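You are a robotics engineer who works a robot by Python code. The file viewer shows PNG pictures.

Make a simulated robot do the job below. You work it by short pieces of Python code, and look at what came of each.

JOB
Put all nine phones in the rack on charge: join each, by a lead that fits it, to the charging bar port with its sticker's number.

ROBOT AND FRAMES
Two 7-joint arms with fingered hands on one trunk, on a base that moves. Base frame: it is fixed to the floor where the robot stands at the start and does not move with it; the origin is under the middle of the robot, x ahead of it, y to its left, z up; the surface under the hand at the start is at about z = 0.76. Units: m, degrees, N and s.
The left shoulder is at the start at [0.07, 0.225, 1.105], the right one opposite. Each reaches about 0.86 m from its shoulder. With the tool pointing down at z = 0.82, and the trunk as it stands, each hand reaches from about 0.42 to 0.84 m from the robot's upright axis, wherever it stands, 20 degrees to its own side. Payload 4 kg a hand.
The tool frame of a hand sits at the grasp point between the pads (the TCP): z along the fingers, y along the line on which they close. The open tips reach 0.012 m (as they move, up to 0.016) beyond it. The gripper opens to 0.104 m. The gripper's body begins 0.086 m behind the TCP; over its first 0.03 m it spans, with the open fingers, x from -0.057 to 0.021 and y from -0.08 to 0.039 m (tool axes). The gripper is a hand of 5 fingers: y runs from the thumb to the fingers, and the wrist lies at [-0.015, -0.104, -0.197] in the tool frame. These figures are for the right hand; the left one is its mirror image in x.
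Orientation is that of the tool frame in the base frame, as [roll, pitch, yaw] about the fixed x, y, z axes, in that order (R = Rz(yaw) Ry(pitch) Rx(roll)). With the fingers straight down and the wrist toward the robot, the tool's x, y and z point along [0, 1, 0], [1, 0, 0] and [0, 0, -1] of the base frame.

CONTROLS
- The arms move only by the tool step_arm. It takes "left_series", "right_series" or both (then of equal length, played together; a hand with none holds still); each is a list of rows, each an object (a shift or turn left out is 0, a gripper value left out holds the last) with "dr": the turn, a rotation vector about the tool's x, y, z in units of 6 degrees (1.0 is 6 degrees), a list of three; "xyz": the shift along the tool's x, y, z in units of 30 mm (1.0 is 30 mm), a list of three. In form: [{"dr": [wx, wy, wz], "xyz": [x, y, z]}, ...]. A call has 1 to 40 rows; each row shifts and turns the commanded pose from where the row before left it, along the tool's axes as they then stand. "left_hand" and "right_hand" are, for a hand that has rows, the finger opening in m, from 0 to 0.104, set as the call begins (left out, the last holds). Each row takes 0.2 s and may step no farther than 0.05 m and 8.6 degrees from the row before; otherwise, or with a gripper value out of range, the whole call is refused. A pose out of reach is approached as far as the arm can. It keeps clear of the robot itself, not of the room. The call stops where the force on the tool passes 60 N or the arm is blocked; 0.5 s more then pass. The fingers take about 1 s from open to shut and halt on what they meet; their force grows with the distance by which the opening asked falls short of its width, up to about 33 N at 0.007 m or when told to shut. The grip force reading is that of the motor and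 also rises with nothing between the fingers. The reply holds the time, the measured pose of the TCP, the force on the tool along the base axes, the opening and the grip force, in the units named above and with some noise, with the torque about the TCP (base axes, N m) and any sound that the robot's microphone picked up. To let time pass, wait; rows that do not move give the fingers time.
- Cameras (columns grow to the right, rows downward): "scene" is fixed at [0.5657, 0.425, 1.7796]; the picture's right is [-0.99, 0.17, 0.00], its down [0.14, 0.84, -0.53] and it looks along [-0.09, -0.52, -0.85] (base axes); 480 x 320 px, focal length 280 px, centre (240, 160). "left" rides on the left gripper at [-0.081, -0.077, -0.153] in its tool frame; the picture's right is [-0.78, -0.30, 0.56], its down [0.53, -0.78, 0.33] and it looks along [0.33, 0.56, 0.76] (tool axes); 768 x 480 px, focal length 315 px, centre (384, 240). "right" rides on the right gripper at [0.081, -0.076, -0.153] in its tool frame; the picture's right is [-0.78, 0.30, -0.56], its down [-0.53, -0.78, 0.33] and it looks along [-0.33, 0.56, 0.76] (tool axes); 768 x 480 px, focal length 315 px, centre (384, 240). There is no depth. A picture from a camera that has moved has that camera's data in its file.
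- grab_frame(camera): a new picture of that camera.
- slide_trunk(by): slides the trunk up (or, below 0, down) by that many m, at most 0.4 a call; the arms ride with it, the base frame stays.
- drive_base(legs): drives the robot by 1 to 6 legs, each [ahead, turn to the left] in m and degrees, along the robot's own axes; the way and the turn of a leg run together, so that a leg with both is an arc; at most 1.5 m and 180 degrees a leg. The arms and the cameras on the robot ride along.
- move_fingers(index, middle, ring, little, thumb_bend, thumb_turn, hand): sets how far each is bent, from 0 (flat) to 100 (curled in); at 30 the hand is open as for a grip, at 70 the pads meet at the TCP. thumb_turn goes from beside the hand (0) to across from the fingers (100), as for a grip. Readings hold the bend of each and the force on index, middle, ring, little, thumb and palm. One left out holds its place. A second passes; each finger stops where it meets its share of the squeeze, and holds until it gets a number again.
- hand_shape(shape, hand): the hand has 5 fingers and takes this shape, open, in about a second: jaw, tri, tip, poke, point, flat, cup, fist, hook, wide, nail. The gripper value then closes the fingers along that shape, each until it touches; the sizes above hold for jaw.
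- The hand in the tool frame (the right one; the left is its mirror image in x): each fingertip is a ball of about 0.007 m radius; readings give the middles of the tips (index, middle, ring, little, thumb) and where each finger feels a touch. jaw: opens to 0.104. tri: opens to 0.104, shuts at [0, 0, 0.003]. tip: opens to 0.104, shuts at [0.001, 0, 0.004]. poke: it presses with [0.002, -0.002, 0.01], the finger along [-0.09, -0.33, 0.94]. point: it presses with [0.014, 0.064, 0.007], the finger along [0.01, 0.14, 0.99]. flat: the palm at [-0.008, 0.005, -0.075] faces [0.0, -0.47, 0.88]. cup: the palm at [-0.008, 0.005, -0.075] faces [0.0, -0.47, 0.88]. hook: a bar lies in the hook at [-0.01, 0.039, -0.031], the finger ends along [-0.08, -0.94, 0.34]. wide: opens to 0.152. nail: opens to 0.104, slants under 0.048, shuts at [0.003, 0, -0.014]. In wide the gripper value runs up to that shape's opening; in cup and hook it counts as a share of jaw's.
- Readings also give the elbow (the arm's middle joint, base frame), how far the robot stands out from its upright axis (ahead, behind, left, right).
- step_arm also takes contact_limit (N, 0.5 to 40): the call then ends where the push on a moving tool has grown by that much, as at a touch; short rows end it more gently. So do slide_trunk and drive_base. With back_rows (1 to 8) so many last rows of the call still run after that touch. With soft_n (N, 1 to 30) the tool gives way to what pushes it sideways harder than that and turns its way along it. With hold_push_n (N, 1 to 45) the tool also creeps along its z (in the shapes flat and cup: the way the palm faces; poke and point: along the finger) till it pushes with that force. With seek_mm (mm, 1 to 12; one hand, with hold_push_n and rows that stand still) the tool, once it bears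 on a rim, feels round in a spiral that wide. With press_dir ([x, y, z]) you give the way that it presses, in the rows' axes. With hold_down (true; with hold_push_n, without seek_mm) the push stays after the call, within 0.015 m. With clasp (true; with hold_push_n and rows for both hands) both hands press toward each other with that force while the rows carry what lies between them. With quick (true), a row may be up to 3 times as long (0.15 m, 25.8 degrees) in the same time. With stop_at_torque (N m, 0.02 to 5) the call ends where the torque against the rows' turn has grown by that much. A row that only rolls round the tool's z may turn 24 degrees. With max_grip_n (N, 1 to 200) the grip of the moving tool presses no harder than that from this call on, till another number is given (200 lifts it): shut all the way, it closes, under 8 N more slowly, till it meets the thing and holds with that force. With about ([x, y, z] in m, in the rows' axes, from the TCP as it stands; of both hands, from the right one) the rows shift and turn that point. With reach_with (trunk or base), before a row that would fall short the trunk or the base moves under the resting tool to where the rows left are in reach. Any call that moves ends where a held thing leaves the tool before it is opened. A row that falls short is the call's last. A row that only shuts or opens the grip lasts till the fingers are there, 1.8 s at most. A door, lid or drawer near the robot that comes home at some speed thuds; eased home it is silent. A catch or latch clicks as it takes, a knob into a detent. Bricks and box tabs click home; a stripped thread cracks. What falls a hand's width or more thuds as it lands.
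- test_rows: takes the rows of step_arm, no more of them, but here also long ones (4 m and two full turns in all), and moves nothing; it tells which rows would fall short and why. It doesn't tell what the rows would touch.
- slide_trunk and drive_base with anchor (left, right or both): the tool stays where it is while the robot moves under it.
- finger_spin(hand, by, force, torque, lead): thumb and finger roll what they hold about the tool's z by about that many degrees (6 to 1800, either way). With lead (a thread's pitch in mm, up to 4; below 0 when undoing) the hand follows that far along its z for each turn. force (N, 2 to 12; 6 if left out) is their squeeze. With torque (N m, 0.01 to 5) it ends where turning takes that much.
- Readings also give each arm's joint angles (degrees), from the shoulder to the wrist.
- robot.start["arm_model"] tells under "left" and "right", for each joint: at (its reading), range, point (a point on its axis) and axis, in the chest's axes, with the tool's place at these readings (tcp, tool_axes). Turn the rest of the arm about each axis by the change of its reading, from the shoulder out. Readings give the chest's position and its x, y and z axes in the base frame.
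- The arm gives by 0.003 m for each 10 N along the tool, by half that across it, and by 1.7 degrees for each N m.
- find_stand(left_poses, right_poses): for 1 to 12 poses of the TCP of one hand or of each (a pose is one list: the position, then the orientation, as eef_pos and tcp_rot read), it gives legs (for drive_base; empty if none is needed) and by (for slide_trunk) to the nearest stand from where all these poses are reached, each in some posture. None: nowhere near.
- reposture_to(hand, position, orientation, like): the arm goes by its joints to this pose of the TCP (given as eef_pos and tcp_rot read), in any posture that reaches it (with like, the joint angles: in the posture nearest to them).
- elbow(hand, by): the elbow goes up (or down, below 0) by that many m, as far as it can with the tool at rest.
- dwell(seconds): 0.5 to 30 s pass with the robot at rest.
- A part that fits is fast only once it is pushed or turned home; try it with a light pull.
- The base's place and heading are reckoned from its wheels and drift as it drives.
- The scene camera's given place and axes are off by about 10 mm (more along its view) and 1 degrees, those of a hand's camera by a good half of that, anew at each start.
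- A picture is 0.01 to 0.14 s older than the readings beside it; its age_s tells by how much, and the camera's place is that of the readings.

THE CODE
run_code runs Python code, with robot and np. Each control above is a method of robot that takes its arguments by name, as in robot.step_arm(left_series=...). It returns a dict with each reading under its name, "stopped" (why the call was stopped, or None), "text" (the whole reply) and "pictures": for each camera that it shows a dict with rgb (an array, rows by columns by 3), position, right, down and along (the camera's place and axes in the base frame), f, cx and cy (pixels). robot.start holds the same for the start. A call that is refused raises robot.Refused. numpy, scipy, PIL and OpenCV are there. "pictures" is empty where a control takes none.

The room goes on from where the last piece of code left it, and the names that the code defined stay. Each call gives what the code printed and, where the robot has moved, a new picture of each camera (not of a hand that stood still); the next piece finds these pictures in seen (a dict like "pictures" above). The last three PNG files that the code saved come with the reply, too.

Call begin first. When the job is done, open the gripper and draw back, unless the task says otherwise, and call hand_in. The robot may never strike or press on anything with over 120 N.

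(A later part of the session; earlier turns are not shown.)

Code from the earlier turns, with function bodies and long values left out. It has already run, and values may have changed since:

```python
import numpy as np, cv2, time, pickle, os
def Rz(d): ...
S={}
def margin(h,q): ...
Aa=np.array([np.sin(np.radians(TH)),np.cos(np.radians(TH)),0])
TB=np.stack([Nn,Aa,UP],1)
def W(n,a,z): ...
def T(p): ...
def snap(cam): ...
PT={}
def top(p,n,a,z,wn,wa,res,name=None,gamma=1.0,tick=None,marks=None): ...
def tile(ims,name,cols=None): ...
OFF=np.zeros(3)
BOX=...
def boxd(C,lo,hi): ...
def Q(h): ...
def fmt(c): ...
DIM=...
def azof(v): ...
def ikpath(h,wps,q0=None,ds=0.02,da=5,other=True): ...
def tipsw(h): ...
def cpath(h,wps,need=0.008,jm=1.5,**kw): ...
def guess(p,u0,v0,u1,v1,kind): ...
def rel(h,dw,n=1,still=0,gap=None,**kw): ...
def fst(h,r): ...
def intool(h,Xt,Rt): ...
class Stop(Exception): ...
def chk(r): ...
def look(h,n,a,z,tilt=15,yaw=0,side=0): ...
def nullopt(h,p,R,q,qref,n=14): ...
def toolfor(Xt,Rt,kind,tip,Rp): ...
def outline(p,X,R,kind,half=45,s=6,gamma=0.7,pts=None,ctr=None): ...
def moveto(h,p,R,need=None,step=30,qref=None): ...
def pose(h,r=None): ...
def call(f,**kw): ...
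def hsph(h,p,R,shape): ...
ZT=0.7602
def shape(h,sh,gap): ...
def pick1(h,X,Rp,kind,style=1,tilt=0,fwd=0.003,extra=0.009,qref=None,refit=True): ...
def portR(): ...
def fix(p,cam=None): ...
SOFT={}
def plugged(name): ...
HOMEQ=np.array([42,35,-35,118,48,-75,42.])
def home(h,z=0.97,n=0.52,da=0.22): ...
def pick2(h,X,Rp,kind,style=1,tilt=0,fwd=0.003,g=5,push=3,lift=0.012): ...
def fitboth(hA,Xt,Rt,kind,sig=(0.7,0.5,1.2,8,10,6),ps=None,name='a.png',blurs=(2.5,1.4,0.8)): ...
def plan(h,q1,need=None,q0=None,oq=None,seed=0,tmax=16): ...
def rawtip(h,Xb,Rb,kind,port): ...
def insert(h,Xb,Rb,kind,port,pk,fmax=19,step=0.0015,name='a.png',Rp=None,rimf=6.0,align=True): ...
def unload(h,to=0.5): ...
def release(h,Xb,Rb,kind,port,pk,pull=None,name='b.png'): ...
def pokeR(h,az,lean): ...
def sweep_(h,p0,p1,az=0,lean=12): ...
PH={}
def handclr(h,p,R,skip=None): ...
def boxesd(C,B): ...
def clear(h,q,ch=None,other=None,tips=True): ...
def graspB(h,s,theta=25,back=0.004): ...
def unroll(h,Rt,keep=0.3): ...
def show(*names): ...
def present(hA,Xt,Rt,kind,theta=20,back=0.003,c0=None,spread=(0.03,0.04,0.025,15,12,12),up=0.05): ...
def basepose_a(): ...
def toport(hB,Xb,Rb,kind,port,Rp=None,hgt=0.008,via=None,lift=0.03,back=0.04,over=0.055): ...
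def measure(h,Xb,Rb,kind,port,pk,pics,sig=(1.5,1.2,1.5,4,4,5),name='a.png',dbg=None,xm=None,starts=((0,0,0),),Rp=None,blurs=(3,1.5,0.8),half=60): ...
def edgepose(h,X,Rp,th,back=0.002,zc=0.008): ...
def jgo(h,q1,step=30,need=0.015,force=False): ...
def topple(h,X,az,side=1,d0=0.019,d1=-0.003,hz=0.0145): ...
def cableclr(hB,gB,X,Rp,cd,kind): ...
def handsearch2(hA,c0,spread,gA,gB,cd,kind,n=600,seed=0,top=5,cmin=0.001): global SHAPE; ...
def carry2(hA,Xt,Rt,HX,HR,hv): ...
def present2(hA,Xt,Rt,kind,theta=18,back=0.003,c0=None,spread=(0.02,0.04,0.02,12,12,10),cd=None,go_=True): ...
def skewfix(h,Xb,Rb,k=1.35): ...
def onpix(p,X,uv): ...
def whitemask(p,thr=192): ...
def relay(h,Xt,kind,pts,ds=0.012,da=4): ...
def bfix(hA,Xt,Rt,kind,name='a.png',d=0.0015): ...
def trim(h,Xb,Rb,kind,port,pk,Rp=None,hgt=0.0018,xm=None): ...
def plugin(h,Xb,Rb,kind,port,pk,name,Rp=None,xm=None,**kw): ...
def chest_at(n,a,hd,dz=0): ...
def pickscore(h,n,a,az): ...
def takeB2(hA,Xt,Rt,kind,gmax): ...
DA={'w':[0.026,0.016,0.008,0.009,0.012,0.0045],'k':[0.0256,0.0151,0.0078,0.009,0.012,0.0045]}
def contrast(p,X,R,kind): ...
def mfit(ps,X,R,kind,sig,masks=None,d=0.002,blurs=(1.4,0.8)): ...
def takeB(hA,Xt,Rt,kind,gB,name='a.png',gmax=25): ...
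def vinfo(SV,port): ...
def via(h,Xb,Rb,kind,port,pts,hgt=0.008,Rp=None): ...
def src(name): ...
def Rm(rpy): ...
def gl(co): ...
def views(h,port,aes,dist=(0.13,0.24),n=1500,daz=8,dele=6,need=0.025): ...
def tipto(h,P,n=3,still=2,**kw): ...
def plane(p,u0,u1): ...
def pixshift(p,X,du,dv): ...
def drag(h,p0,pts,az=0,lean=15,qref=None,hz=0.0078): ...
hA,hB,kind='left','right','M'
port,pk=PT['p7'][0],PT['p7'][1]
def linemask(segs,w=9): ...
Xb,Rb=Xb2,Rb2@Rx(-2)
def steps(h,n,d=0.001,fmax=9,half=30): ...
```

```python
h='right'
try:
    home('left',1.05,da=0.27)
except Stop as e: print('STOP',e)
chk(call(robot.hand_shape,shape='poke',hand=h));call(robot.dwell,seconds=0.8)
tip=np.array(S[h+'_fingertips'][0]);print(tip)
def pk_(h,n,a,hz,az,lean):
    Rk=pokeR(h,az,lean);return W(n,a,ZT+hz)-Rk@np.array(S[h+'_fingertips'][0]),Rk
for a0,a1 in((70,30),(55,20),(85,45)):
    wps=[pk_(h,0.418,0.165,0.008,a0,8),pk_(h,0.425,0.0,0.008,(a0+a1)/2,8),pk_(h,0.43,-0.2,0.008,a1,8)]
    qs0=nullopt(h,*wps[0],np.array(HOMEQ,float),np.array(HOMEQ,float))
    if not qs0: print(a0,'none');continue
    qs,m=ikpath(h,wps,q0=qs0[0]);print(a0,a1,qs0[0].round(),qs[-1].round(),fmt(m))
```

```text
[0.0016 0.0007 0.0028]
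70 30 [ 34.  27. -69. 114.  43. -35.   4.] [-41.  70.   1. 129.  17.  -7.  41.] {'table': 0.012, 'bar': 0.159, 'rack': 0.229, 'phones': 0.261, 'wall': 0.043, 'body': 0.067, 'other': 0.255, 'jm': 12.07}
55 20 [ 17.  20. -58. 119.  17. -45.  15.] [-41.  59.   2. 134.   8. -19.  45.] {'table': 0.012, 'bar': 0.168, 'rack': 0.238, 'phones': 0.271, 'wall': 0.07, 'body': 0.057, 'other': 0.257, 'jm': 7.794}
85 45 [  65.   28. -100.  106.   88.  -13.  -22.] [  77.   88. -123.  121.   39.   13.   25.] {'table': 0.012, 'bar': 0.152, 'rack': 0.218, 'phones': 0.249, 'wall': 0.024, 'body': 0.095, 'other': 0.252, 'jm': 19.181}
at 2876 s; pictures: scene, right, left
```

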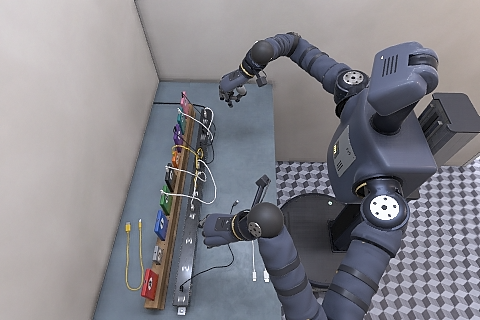

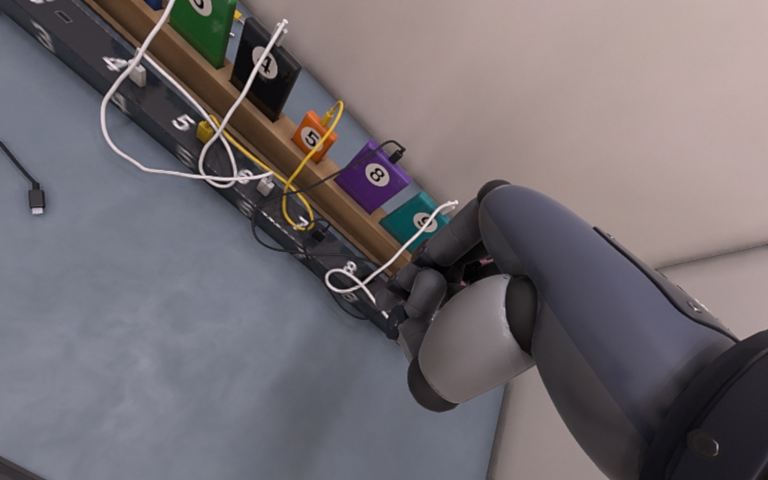

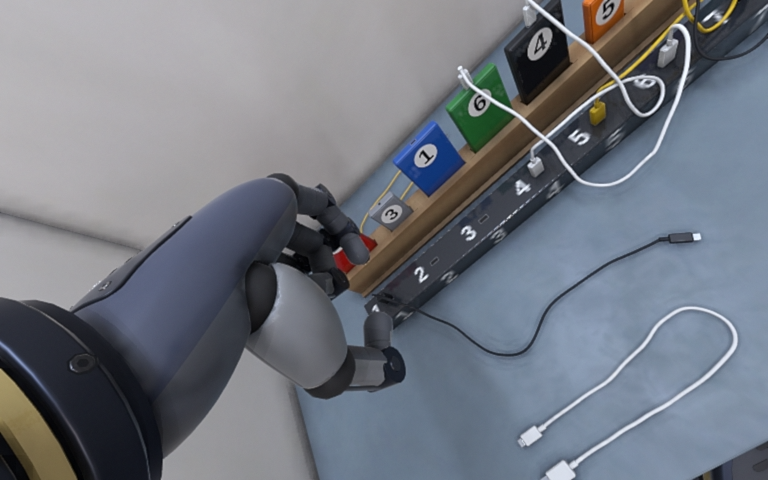

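```python
def dragto(h,pts,hz=0.0078,lim=5,ds=0.008):
    wps=[pk_(h,n,a,hz,az,lean) for n,a,az,lean in pts];qs,m=ikpath(h,wps);print('  drag',fmt(m),qs[-1].round())
    if m['wall']<0.02: raise Stop('wall')
    r=cpath(h,wps,need=0.003,ds=ds,da=3,still=1,contact_limit=lim);fst(h,r);print('  ',T(tipsw(h)[0]))
    if r['stopped']: raise Stop('touch')
    return r
try:
    G,Rk=pk_(h,0.418,0.165,0.008,55,8)
    moveto(h,G+[0,0,0.07],Rk,qref=np.array([17,20,-58,119,17,-45,15.]));chk(cpath(h,[(G+[0,0,0.02],Rk)],still=2,need=0.004))
    p=snap(h);i0=top(p,0.42,0.18,ZT+0.002,0.14,0.16,0.0003,None,0.8,marks=[(0.418,0.165)])
    r=tipto(h,W(0.418,0.165,ZT+0.0078),10,1,contact_limit=2.5);fst(h,r)
    if r['stopped']: raise Stop('touch')
    dragto(h,[(0.425,-0.02,38,8)])
    i0.save('a.png')
except Stop as e: print('STOP',e)
```

```text
tips [[0.0016, 0.0007, 0.0028], [0.0068, -0.0026, -0.0412]] touch [] ff [0.0, 0.0, 0.0, 0.1, 0.1, 0.0] grip 0.0 gap 0.0 h [ 7.9 45.8] F [ 0.1  0.3 -0.2] 
  drag {'table': 0.011, 'bar': 0.167, 'rack': 0.238, 'phones': 0.271, 'wall': 0.111, 'body': 0.058, 'other': 0.27, 'jm': 9.354} [  2.  49. -44. 135.   7. -35.  36.]
  tips [[0.0016, 0.0007, 0.0028], [0.0068, -0.0026, -0.0412]] touch [] ff [0.1, 0.1, 0.0, 0.0, 0.0, 0.0] grip 0.0 gap 0.0 h [ 8.1 45.9] F [0.6 0.4 0. ] 
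   [ 0.425  -0.0209  0.7683]
at 2893 s; pictures: scene, right, a.png
```

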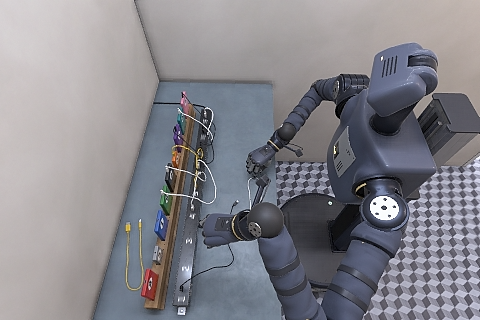

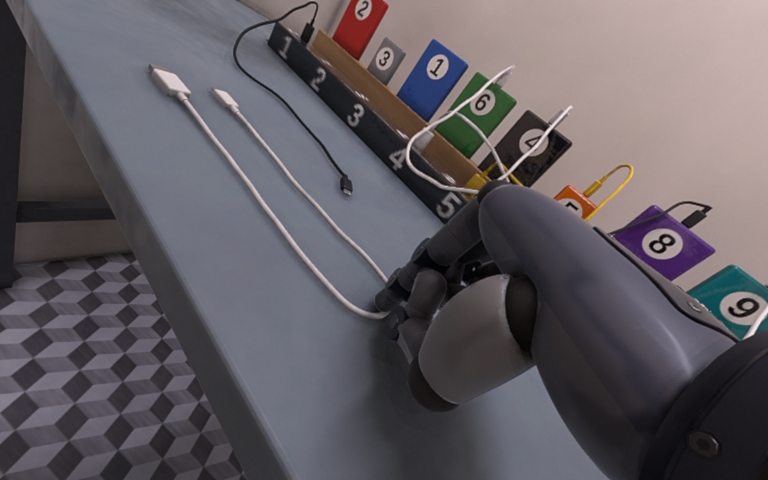

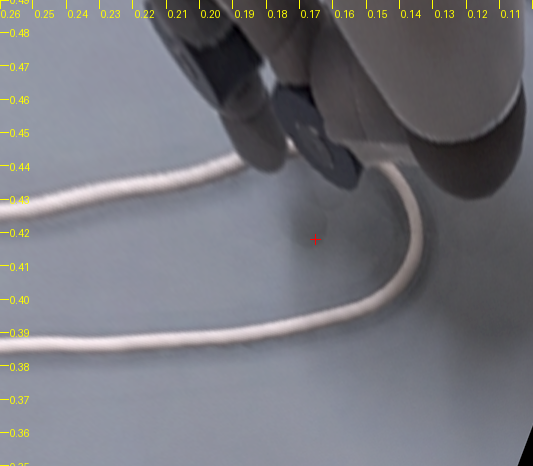

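```python
try:
    dragto(h,[(0.455,-0.10,28,8),(0.465,-0.19,20,8)])
    chk(rel(h,W(0,0.005,0.02),2,0));chk(rel(h,[0,0,0.04],2,1))
    shape(h,'nail',0.024)
    p=look('right',0.46,-0.04,1.03,tilt=5)
    top(p,0.48,0.0,ZT+0.003,0.32,0.56,0.0005,'a.png',0.8)
except Stop as e: print('STOP',e)
```

```text
drag {'table': 0.012, 'bar': 0.146, 'rack': 0.215, 'phones': 0.248, 'wall': 0.059, 'body': 0.063, 'other': 0.402, 'jm': 9.525} [-25.  63. -11. 131.   3. -22.  54.]
  tips [[0.0016, 0.0007, 0.0028], [0.0068, -0.0026, -0.0412]] touch [] ff [0.0, 0.0, 0.1, 0.0, 0.0, 0.1] grip 0.1 gap 0.0 h [ 8.4 46.2] F [ 0.1 -0.5  0.7] 
   [ 0.4654 -0.1901  0.7686]
at 2912 s; pictures: scene, right, a.png
```

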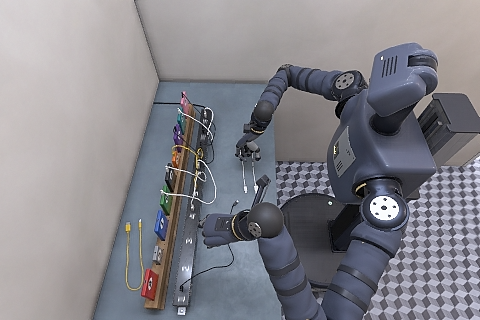

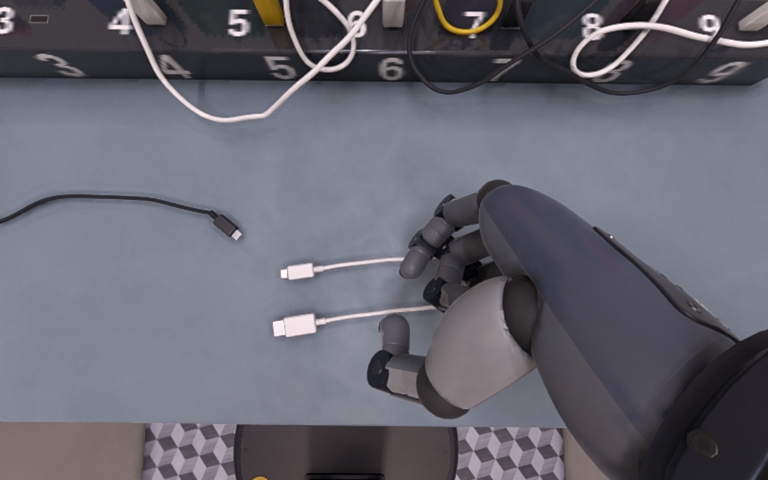

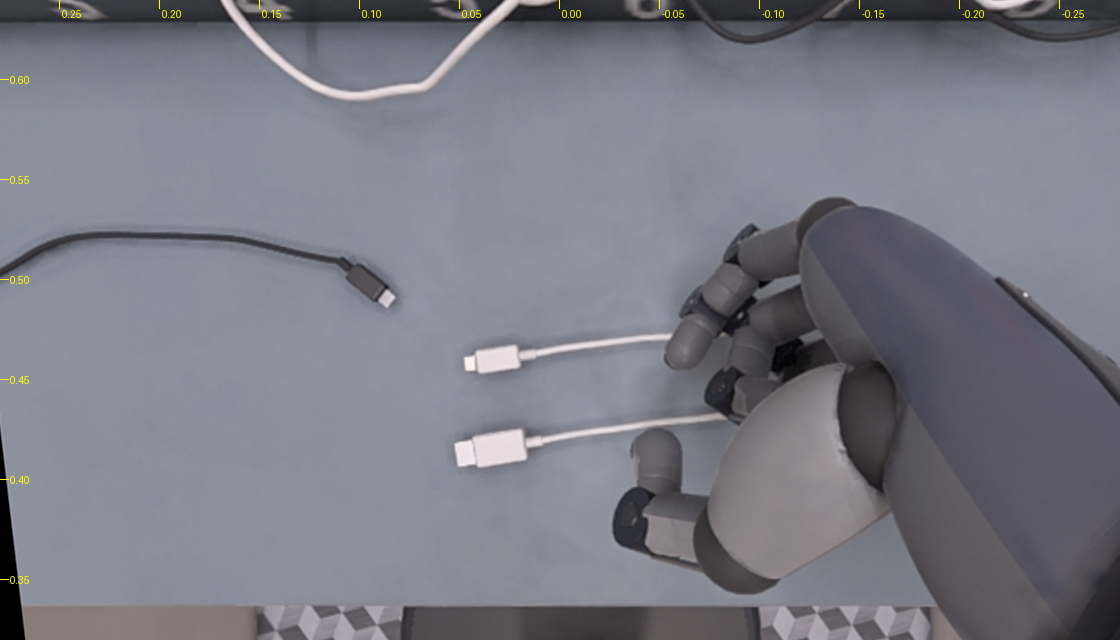

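```python
DIM['A']=DA['w'];print(DIM['A'])
hA,hB,kind='right','left','A'
X,R=guess(p,300,325,278,328,'A');X,R=mfit([fix(p)],X,R,'A',(3,3,0,0,0,8));print(T(X),azof(R[:,0]))
sc,q=pickscore('right',T(X)[0],T(X)[1],azof(R[:,0]));print(sc,q.round())
try:
    X,R,im=pick1('right',X,R,'A',qref=q,extra=0.008);im.save('a.png');print(T(X),azof(R[:,0]),Q('right').round())
except Stop as e: print('STOP',e)
```

```text
[0.026, 0.016, 0.008, 0.009, 0.012, 0.0045]
  mfit [6.2, 6.5, 6.2, 6.2, 6.2] [ 0.7 -0.5] contrast 0.76
[0.417  0.0291 0.7642] 100.24957479805737
1.3921737483982426 [  85.    8. -111.   85.  121.  -84. -120.]
  mfit [5.4, 5.5, 5.7, 5.4, 5.5] [0.7 0.7] contrast 0.22
[0.4162 0.0297 0.7642] 99.51002386251234 [  93.    8. -116.   88.  128.  -81. -122.]
at 2930 s; pictures: scene, right, a.png
```

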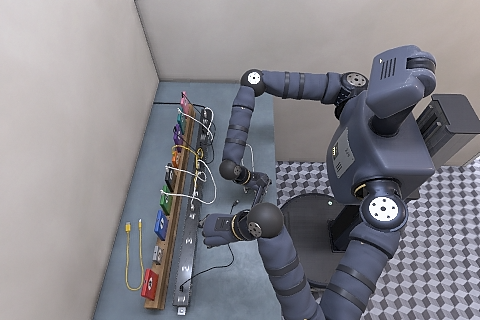

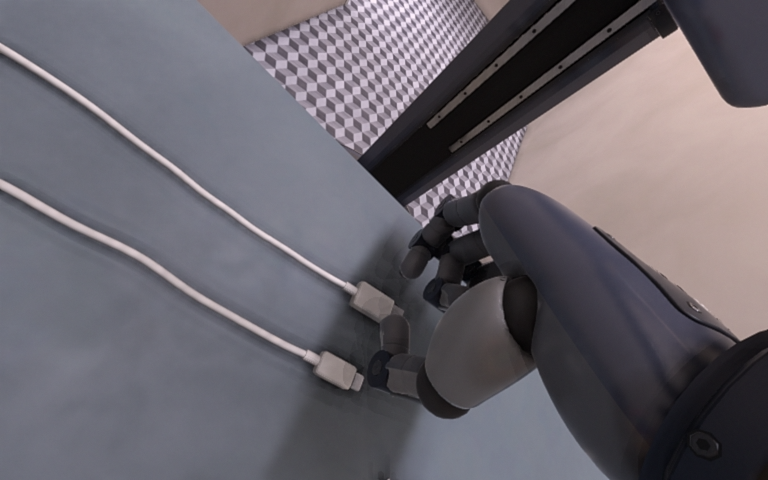

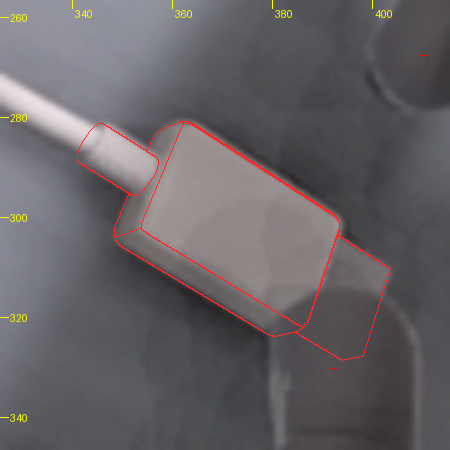

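```python
try:
    Xt,Rt,im=pick2('right',X,R,'A');im.save('a.png')
except Stop as e: print('STOP',e)
```

```text
tips [[0.0023, 0.0188, -0.0137], [0.0022, -0.0203, -0.0149]] touch [[0.0032, -0.0387, -0.0119]] ff [0.0, 0.0, 0.0, 0.0, 1.0, 0.1] grip 0.1 gap 0.0242 h [7.6 9. ] F [-0.3 -0.3  0.7] stopped in row 7 (right hand): the force on the tool changed by as much as was asked; the commanded pose now lies on the row's line, as far along as the tool got
  tips [[0.0022, 0.0193, -0.0141], [0.0029, -0.0206, -0.0147]] touch [[0.0064, 0.015, -0.0075], [0.0012, -0.0175, -0.0071]] ff [2.7, 0.1, 0.1, 0.1, 1.1, 0.0] grip 0.2 gap 0.0236 h [6.9 7.7] F [-0.4  0.4  3.1] 
  tips [[0.0039, 0.0128, -0.0149], [0.0022, -0.0145, -0.0165]] touch [[0.0032, 0.0101, -0.0124], [0.0018, -0.0086, -0.0151]] ff [4.0, 0.1, 0.1, 0.0, 2.8, 0.1] grip 4.9 gap 0.0143 h [7.2 9. ] F [-1.1 -0.1  2.9] 
  tips [[0.0041, 0.0138, -0.0133], [0.0028, -0.0145, -0.0153]] touch [[0.0022, 0.0068, -0.013], [0.0031, -0.0093, -0.0145]] ff [4.1, 0.1, 0.0, 0.0, 4.1, 0.1] grip 4.9 gap 0.0122 h [17.4 19.6] F [ 0.1 -0.5 -0.3] 
fit2 A x -0.7(0.1) y 0.2(0.1) z -0.2(0.2) R -5.8(0.6) P -3.2(0.3) Y -1.5(0.2) rms 7.3 
  in hand [ 0.0073 -0.0004 -0.0114]
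at 2939 s; pictures: scene, right, a.png
```

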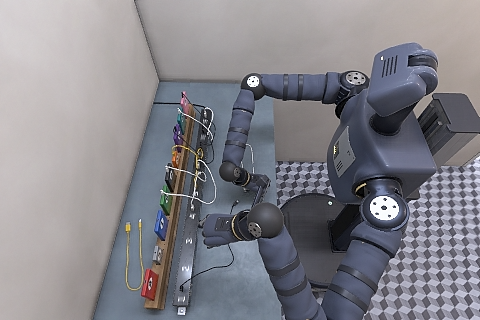

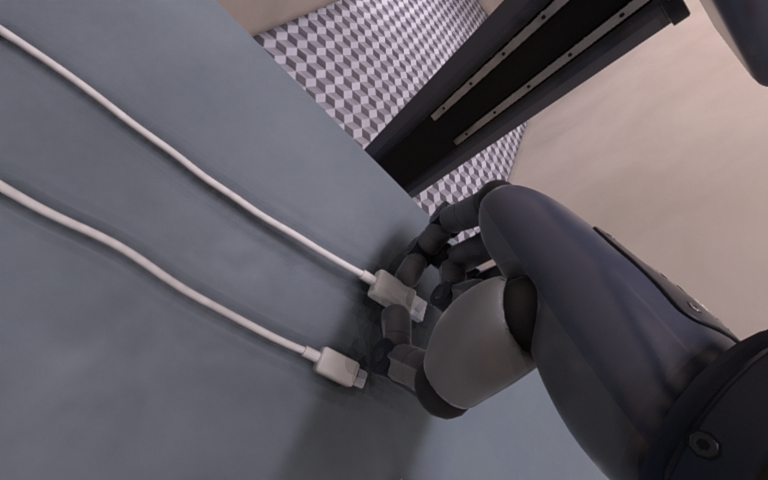

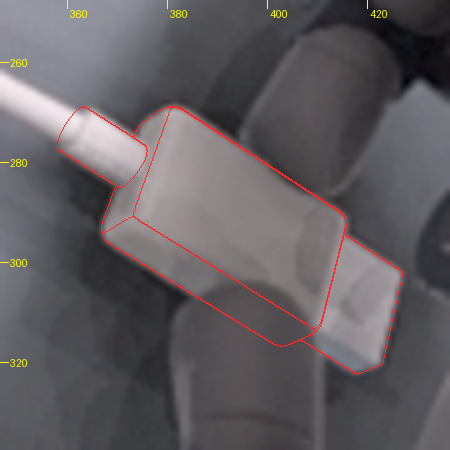

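```python
try:
    relay('right',Xt,'A',[(0.418,0.035,0.05,97),(0.44,0.05,0.11,60),(0.46,0.06,0.13,10)],da=5)
    Xt,Rt,gB=present2(hA,Xt,Rt,kind,theta=16,c0=[0.52,0.11,0.93,-42,8,62])
    Xt0,Rt0=Xt,Rt
    Xt,Rt=fitboth(hA,Xt,Rt,kind,sig=(0.7,0.5,0.8,5,5,4),blurs=(1.4,0.8))[:2]
except Stop as e: print('STOP',e)
```

```text
relay {'table': 0.048, 'bar': 0.154, 'rack': 0.188, 'phones': 0.176, 'wall': 0.226, 'body': 0.19, 'other': 0.191, 'jm': 27.292} [ 109.   26. -120.  107.  129.  -35.  -45.]
  tips [[0.0028, 0.0124, -0.0138], [0.0017, -0.0149, -0.0151]] touch [[0.0021, 0.007, -0.0121], [0.0021, -0.0092, -0.0133]] ff [4.9, 0.0, 0.0, 0.1, 5.0, 0.0] grip 4.6 gap 0.0118 h [132.6 133.9] F [-0.2 -0.2 -0.3] 
200
  1.10 cc 0.0073 [  0.527   0.104   0.918 -45.181  12.965  64.991] [ 11.  19. -40. 118.  -7. -12.  41.] [  32.   47.  -38.  110.  125.  -49. -118.] [ 0.58 -0.56  0.59]
  carry {'table': 0.054, 'bar': 0.145, 'rack': 0.176, 'phones': 0.179, 'wall': 0.129, 'body': 0.118, 'other': 0.227, 'jm': 14.692}
  tips [[0.0028, 0.0124, -0.0138], [0.0031, -0.0145, -0.0145]] touch [[0.0018, 0.007, -0.012], [0.0037, -0.009, -0.0141]] ff [5.1, 0.1, 0.1, 0.0, 5.3, 0.0] grip 5.6 gap 0.0116 h [168.9 145.5] F [-0.2  0.3  0.2] 
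fit2 A x 0.2(0.1) y 0.0(0.1) z -1.3(0.1) R -3.0(0.4) P -0.5(0.3) Y 1.6(0.2) rms 8.3 
  in A [ 0.0071 -0.0005 -0.0101] [-8.5 -3.5  0.1]
fit2 A x 0.0(0.1) y -0.6(0.1) z 0.3(0.1) R -1.3(0.4) P -0.1(0.2) Y 1.9(0.2) rms 8.4
at 2965 s; pictures: scene, right, left, a.png
```

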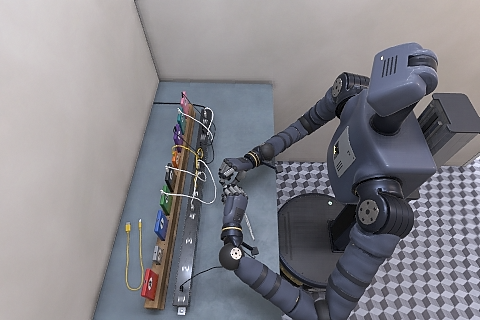

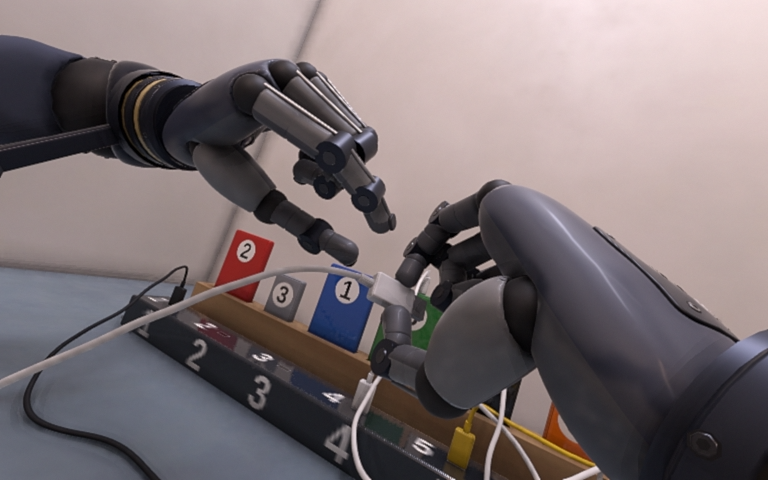

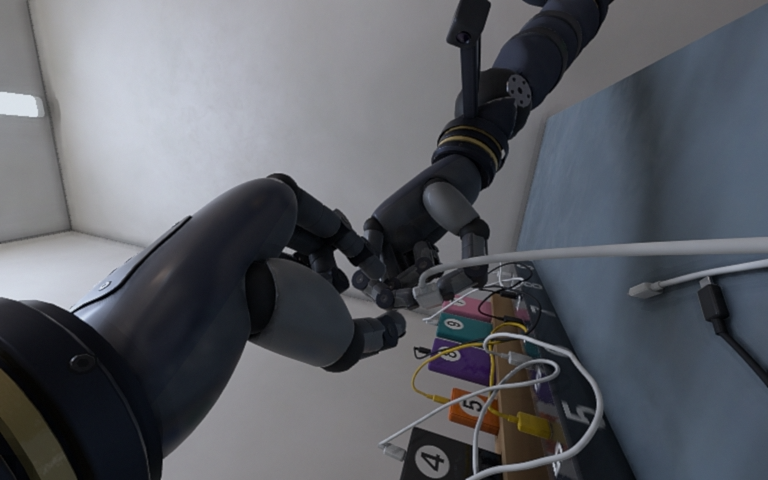

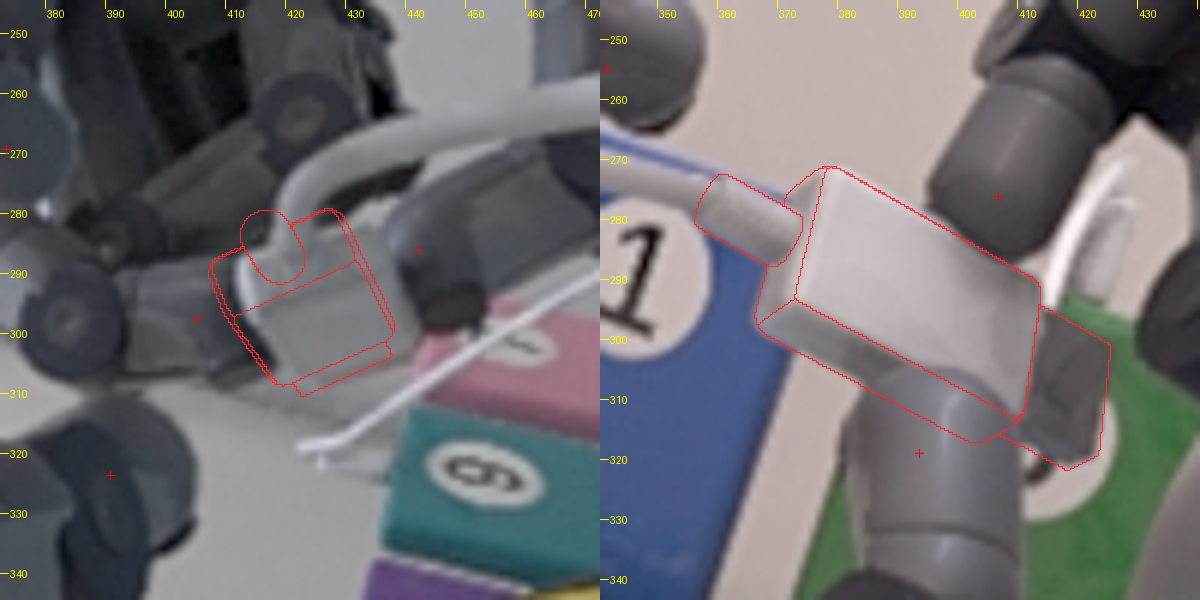

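```python
pL=fix(snap('left'));X,R=intool(hA,Xt,Rt);X1=pixshift(pL,X,3.8,-1.2);print((R.T@(X1-X)*1e3).round(1))
i0=outline(pL,X1,R,kind,40,5)
tp,tR=pose(hA);Xt=tR.T@(X1-tp)
try:
    Xb,Rb=takeB(hA,Xt,Rt,kind,gB,gmax=24)
    home(hA,1.04,da=0.16)
    Xb,Rb=skewfix(hB,Xb,Rb,k=1.0);print(Xb);fst(hB,S)
except Stop as e: print('STOP',e)
i0.save('b.png')
```

```text
[ 0.2 -2.7 -0.3]
  tips [[-0.0022, 0.0081, 0.0034], [0.0002, -0.008, 0.0018]] touch [[-0.0007, 0.0043, 0.0028], [-0.0011, -0.0039, 0.0024]] ff [19.6, 0.1, 0.0, 0.0, 19.6, 0.0] grip 24.1 gap 0.0087 h [159.8 153. ] F [ 0.2 -0.4 -0.1] 
  skew 3.0
[-0.0008 -0.0003  0.0078]
  tips [[-0.0022, 0.0081, 0.0034], [-0.0013, -0.0092, 0.0016]] touch [[-0.0015, 0.0043, 0.0017], [-0.0016, -0.0038, 0.0027]] ff [19.7, 0.0, 0.0, 0.0, 19.7, 0.0] grip 24.1 gap 0.0088 h [160.2 151.6] F [-0.2 -0.1  0. ]
at 2986 s; pictures: scene, right, left, a.png, b.png
```

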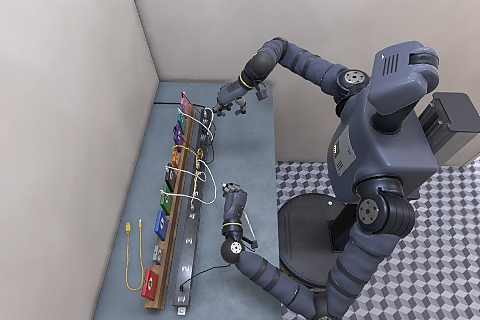

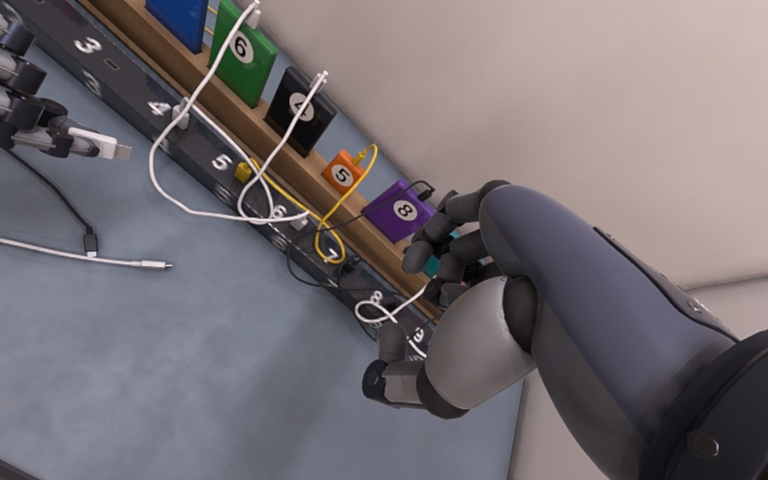

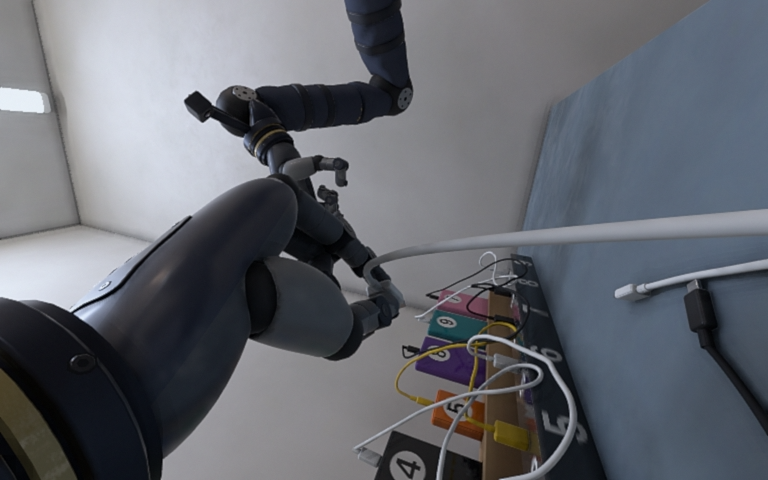

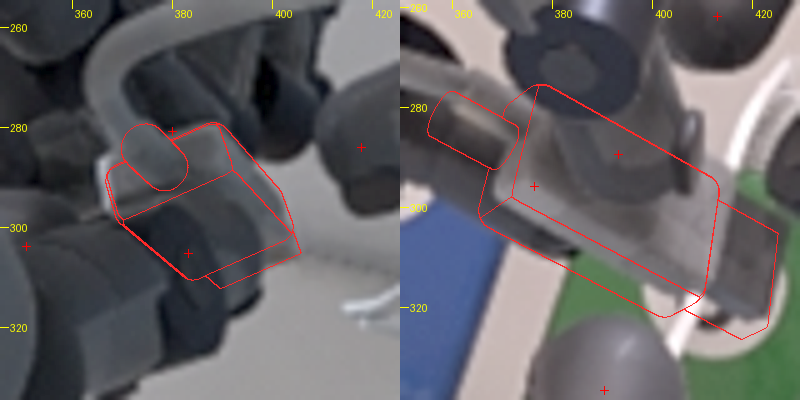

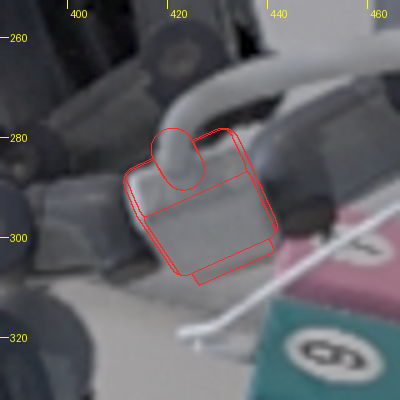

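```python
port,pk=PT['b2'][0],PT['b2'][1];print(T(port),pk)
try:
    via(hB,Xb,Rb,kind,port,[(0.53,0.18,0.94,0.3),(0.56,0.29,0.93,0.85)])
    SV=views(hB,port,[(112,26),(160,26)],daz=10,dist=(0.13,0.26))
    Xb2,Rb2=measure(hB,Xb,Rb,kind,port,pk,SV,sig=(1.2,1.2,1.2,6,4,4),blurs=(2,0.8),auto=True)
except Stop as e: print('STOP',e)
```

```text
[0.6538 0.3234 0.8006] A
  via {'table': 0.092, 'bar': 0.06, 'rack': 0.043, 'phones': 0.032, 'wall': 0.036, 'body': 0.181, 'other': 0.227, 'jm': 16.492} [ 48.  54. -46.  95.  57. -60.  40.]
  tips [[-0.0022, 0.0081, 0.0034], [-0.0013, -0.0092, 0.0016]] touch [[-0.0023, 0.0042, 0.0018], [-0.0017, -0.0038, 0.0022]] ff [19.9, 0.0, 0.0, 0.1, 19.9, 0.0] grip 23.6 gap 0.0093 h [75.2 76.6] F [ 0.1 -0.4 -0.5] 
   [ 46.  52. -44.  95.  56. -61.  40.] 0.098
  view -122 0.282 29.0 [  94.   -2. -107.   83.  107.  -31. -117.]
  view -169 0.253 21.0 [ 58. -11. -80.  81.  -0. -90.  34.]
  rim score 0.43 [ 1.  -1.9 -2. ]
  rim score 0.23 [-0.  -0.2 -0.2]
fit2 A x -0.7(0.0) y -0.4(0.0) z -0.2(0.1) R 4.0(0.6) P -1.8(0.2) Y -0.7(0.2) rms 7.6 
  tip-port mm [ 1.43 -1.06  9.59] turn n,a,z deg [-0.4 -1.9 -4. ] Xb [-0.0014 -0.0005  0.0073]
at 3018 s; pictures: scene, right, left, a.png
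```

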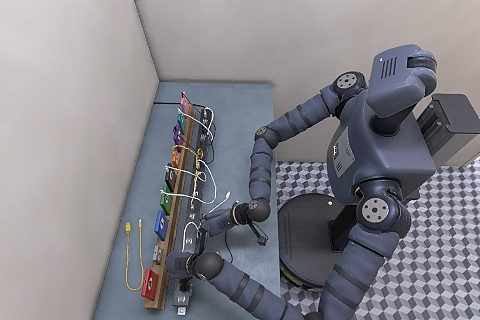

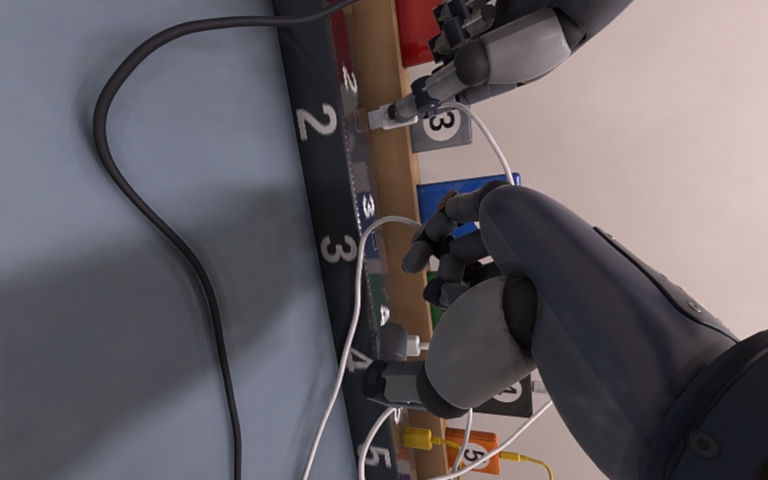

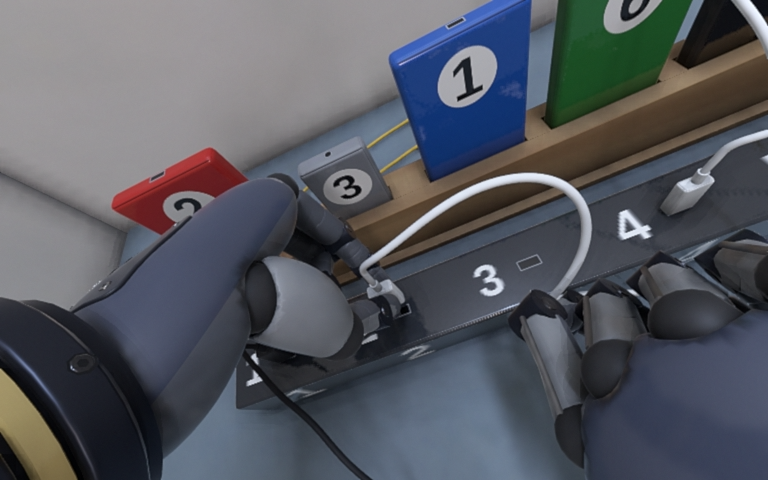

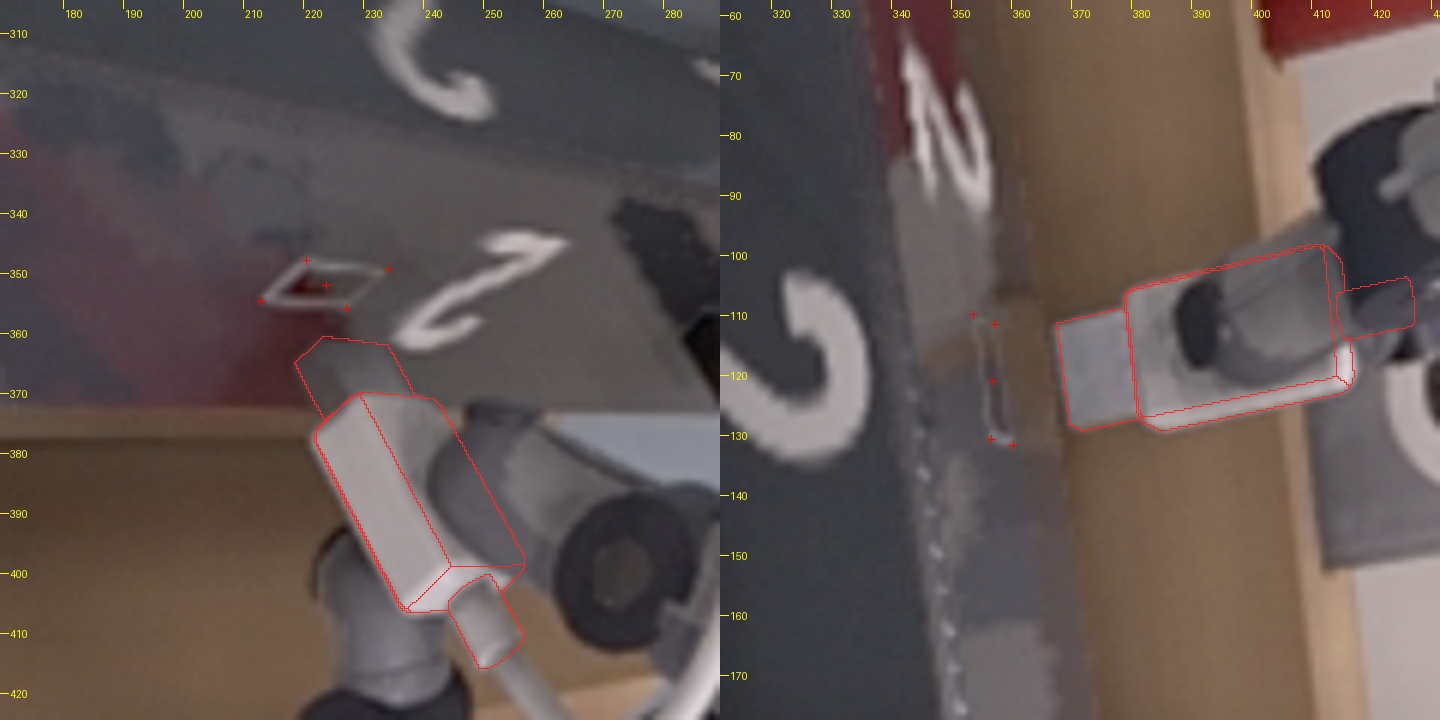

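```python
Xb,Rb=Xb2,Rb2
try: ok=plugin(hB,Xb,Rb,kind,port,pk,'b2')
except Stop as e: print('STOP',e)
```

```text
trim 0.29 mm along [-0.19  0.98  0.  ] rms 8.2
    [ 1.  -0.1 -0.6] [ 0.1 -0.3  0. ] depth 0.3
    [-0.1 -0.8 -0.9] [0.3 0.1 0.6] depth -0.8
    [ 1.2  0.3 -2.2] [0.7 0.2 2.6] depth -1.0
    [ 1.4  0.4 -2.5] [0.1 0.2 3.5] depth -1.8
    [ 1.1 -0.3 -4.2] [1.  0.2 4.6] depth -2.6
    [-0.4 -0.1 -3.8] [0.8 0.6 5.2] depth -3.7
    [-0.3  0.  -4.1] [0.6 0.3 6. ] depth -4.6
    [-0.1 -0.2 -4.8] [0.6 0.2 7.6] depth -5.0
    [-0.6 -0.  -5.4] [0.2 0.4 8.8] depth -5.7
    [-0.4 -0.6 -5.9] [ 0.4  1.1 10. ] depth -6.4
    [ 0.7 -1.2 -6.8] [-0.6  0.5 11.5] depth -6.8
    [ 0.3 -1.2 -7.3] [-0.1  0.8 12.3] depth -7.8
  > heard: snap
    [  0.1  -0.5 -11.4] [0.4 1.  9.8] depth -11.0
    [  0.1  -0.4 -11.5] [ 0.6  0.3 10.3]
  tips [[-0.0018, 0.0066, 0.0018], [-0.0012, -0.0099, 0.0032]] touch [[-0.002, 0.0044, 0.0022], [-0.0014, -0.0045, 0.002]] ff [21.8, 0.1, 0.0, 0.0, 21.5, 0.1] grip 24.1 gap 0.009 h [55.8 54.6] F [ 0.6  0.3 10.3] 
  force before opening -1.92
SEATED
at 3043 s; pictures: scene, left, a.png
```

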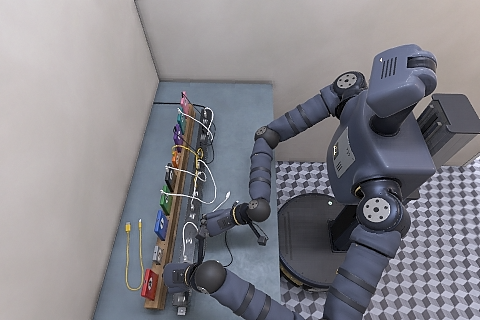

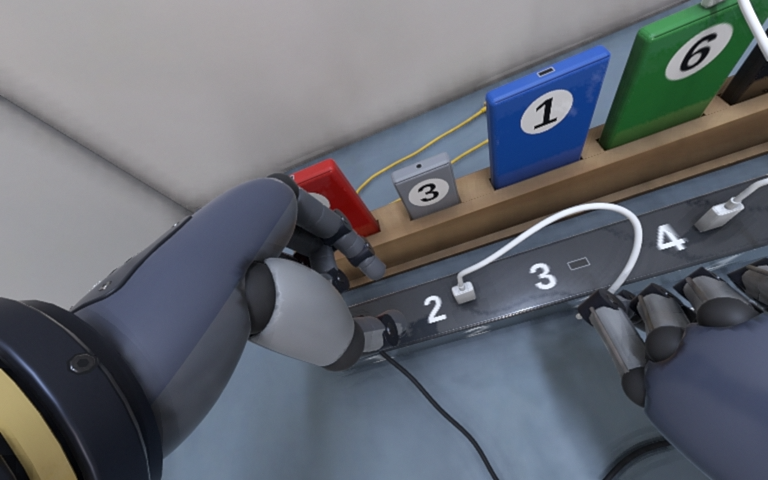

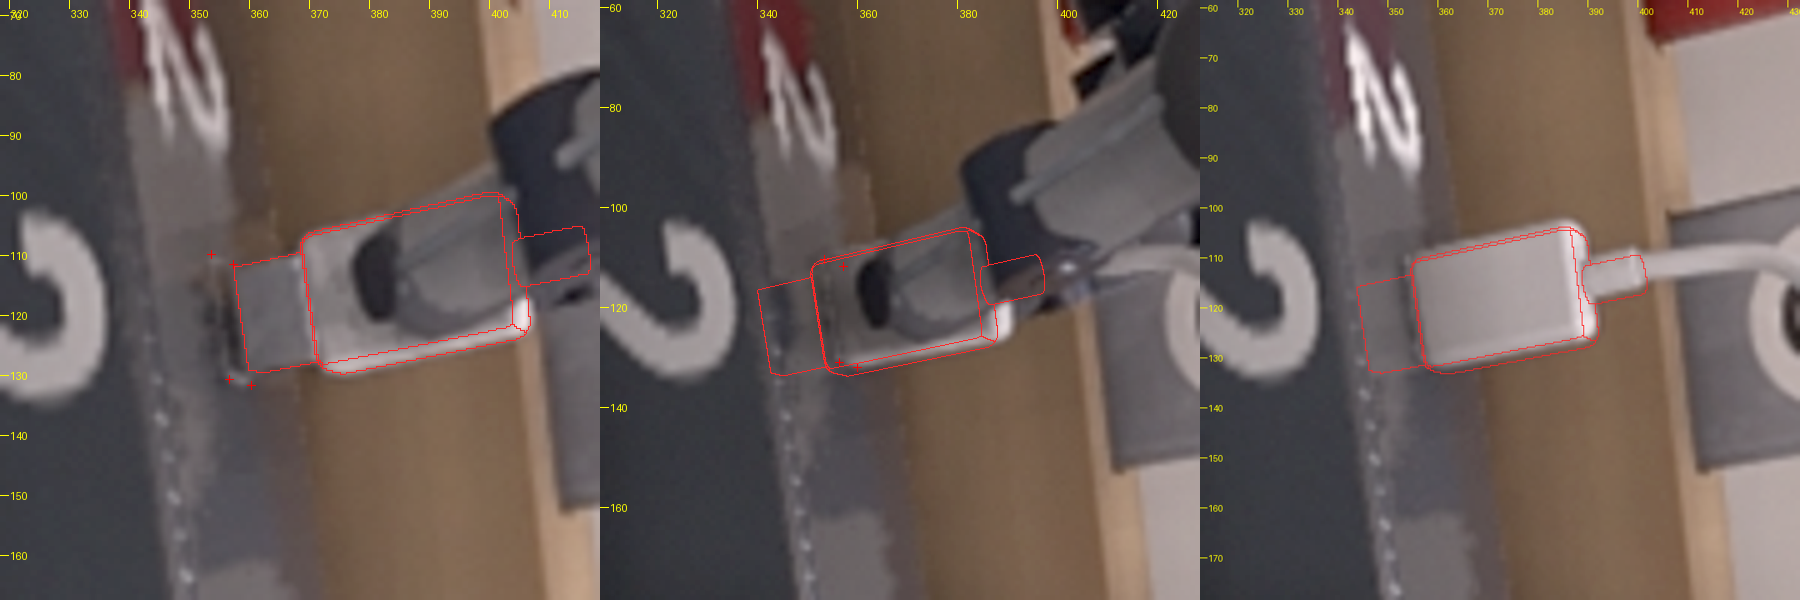

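```python
SOFT['w2']=((0.56,0.1,0.76),(0.70,0.33,0.89))
try:
    chk(rel('right',W(-0.05,-0.02,0.02),3,1));home('right',1.04,da=0.18)
    chk(rel('left',W(-0.05,0,0.05),3,1))
except Stop as e: print('STOP',e)
print({k:(np.round(v[0],3),np.round(v[1],3)) for k,v in PH.items() if k in(1,2,3)},OFF,BOX)
P3=PT['p3'][0]
obs={'ph1':PH[1],'ph2':PH[2],'pl2':((0.732,0.407,0.918),(0.746,0.423,0.955)),'pl1':((0.732,0.223,0.918),(0.746,0.239,0.952))}
for h in('left','right'):
  for th in(15,5):
    gB=graspB(h,1,th,0.005);out=[]
    for yaw in range(-75,91,15):
        pi,Ri=toolfor(gB[0],gB[1],'J',P3-[0,0,0.014],Rz(yaw)@portR());C,r=hsph(h,pi,Ri,'tip');Ct=C@TB-OFF
        d={k:(boxd(Ct,*v)-r).min() for k,v in obs.items()}
        qs=nullopt(h,pi,Ri,np.array(HOMEQ,float),np.array(HOMEQ,float),n=8)
        s='%d: '%yaw+' '.join('%s %.0f'%(k,v*1e3) for k,v in d.items())
        if qs: c=clear(h,qs[0]);s+=' wall %.0f jm %.0f '%(c['wall']*1e3,margin(h,qs[0]))+str(qs[0].round())
        else: s+=' unreachable'
        if qs: print(h,th,s)
```

```text
{2: (array([0.733, 0.379, 0.8  ]), array([0.745, 0.452, 0.918])), 3: (array([0.733, 0.3  , 0.8  ]), array([0.745, 0.346, 0.88 ])), 1: (array([0.733, 0.195, 0.8  ]), array([0.745, 0.268, 0.918]))} [ 0.0014 -0.0005  0.    ] {'table': ((0.335, -0.592, 0.7), (0.931, 0.683, 0.76)), 'bar': ((0.629, -0.372, 0.76), (0.678, 0.468, 0.801)), 'rack': ((0.7, -0.38, 0.76), (0.777, 0.472, 0.83))}
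Traceback (most recent call last):
  File "code292", line 17, in <module>
    if qs: c=clear(h,qs[0]);s+=' wall %.0f jm %.0f '%(c['wall']*1e3,margin(h,qs[0]))+str(qs[0].round())
                               ~~~~~~~~~~~~~~~~~~~~~^~~~~~~~~~~~~~~~~~~~~~~~~~~~~~~~
TypeError: only length-1 arrays can be converted to Python scalars
at 3055 s; pictures: scene, right, left
```

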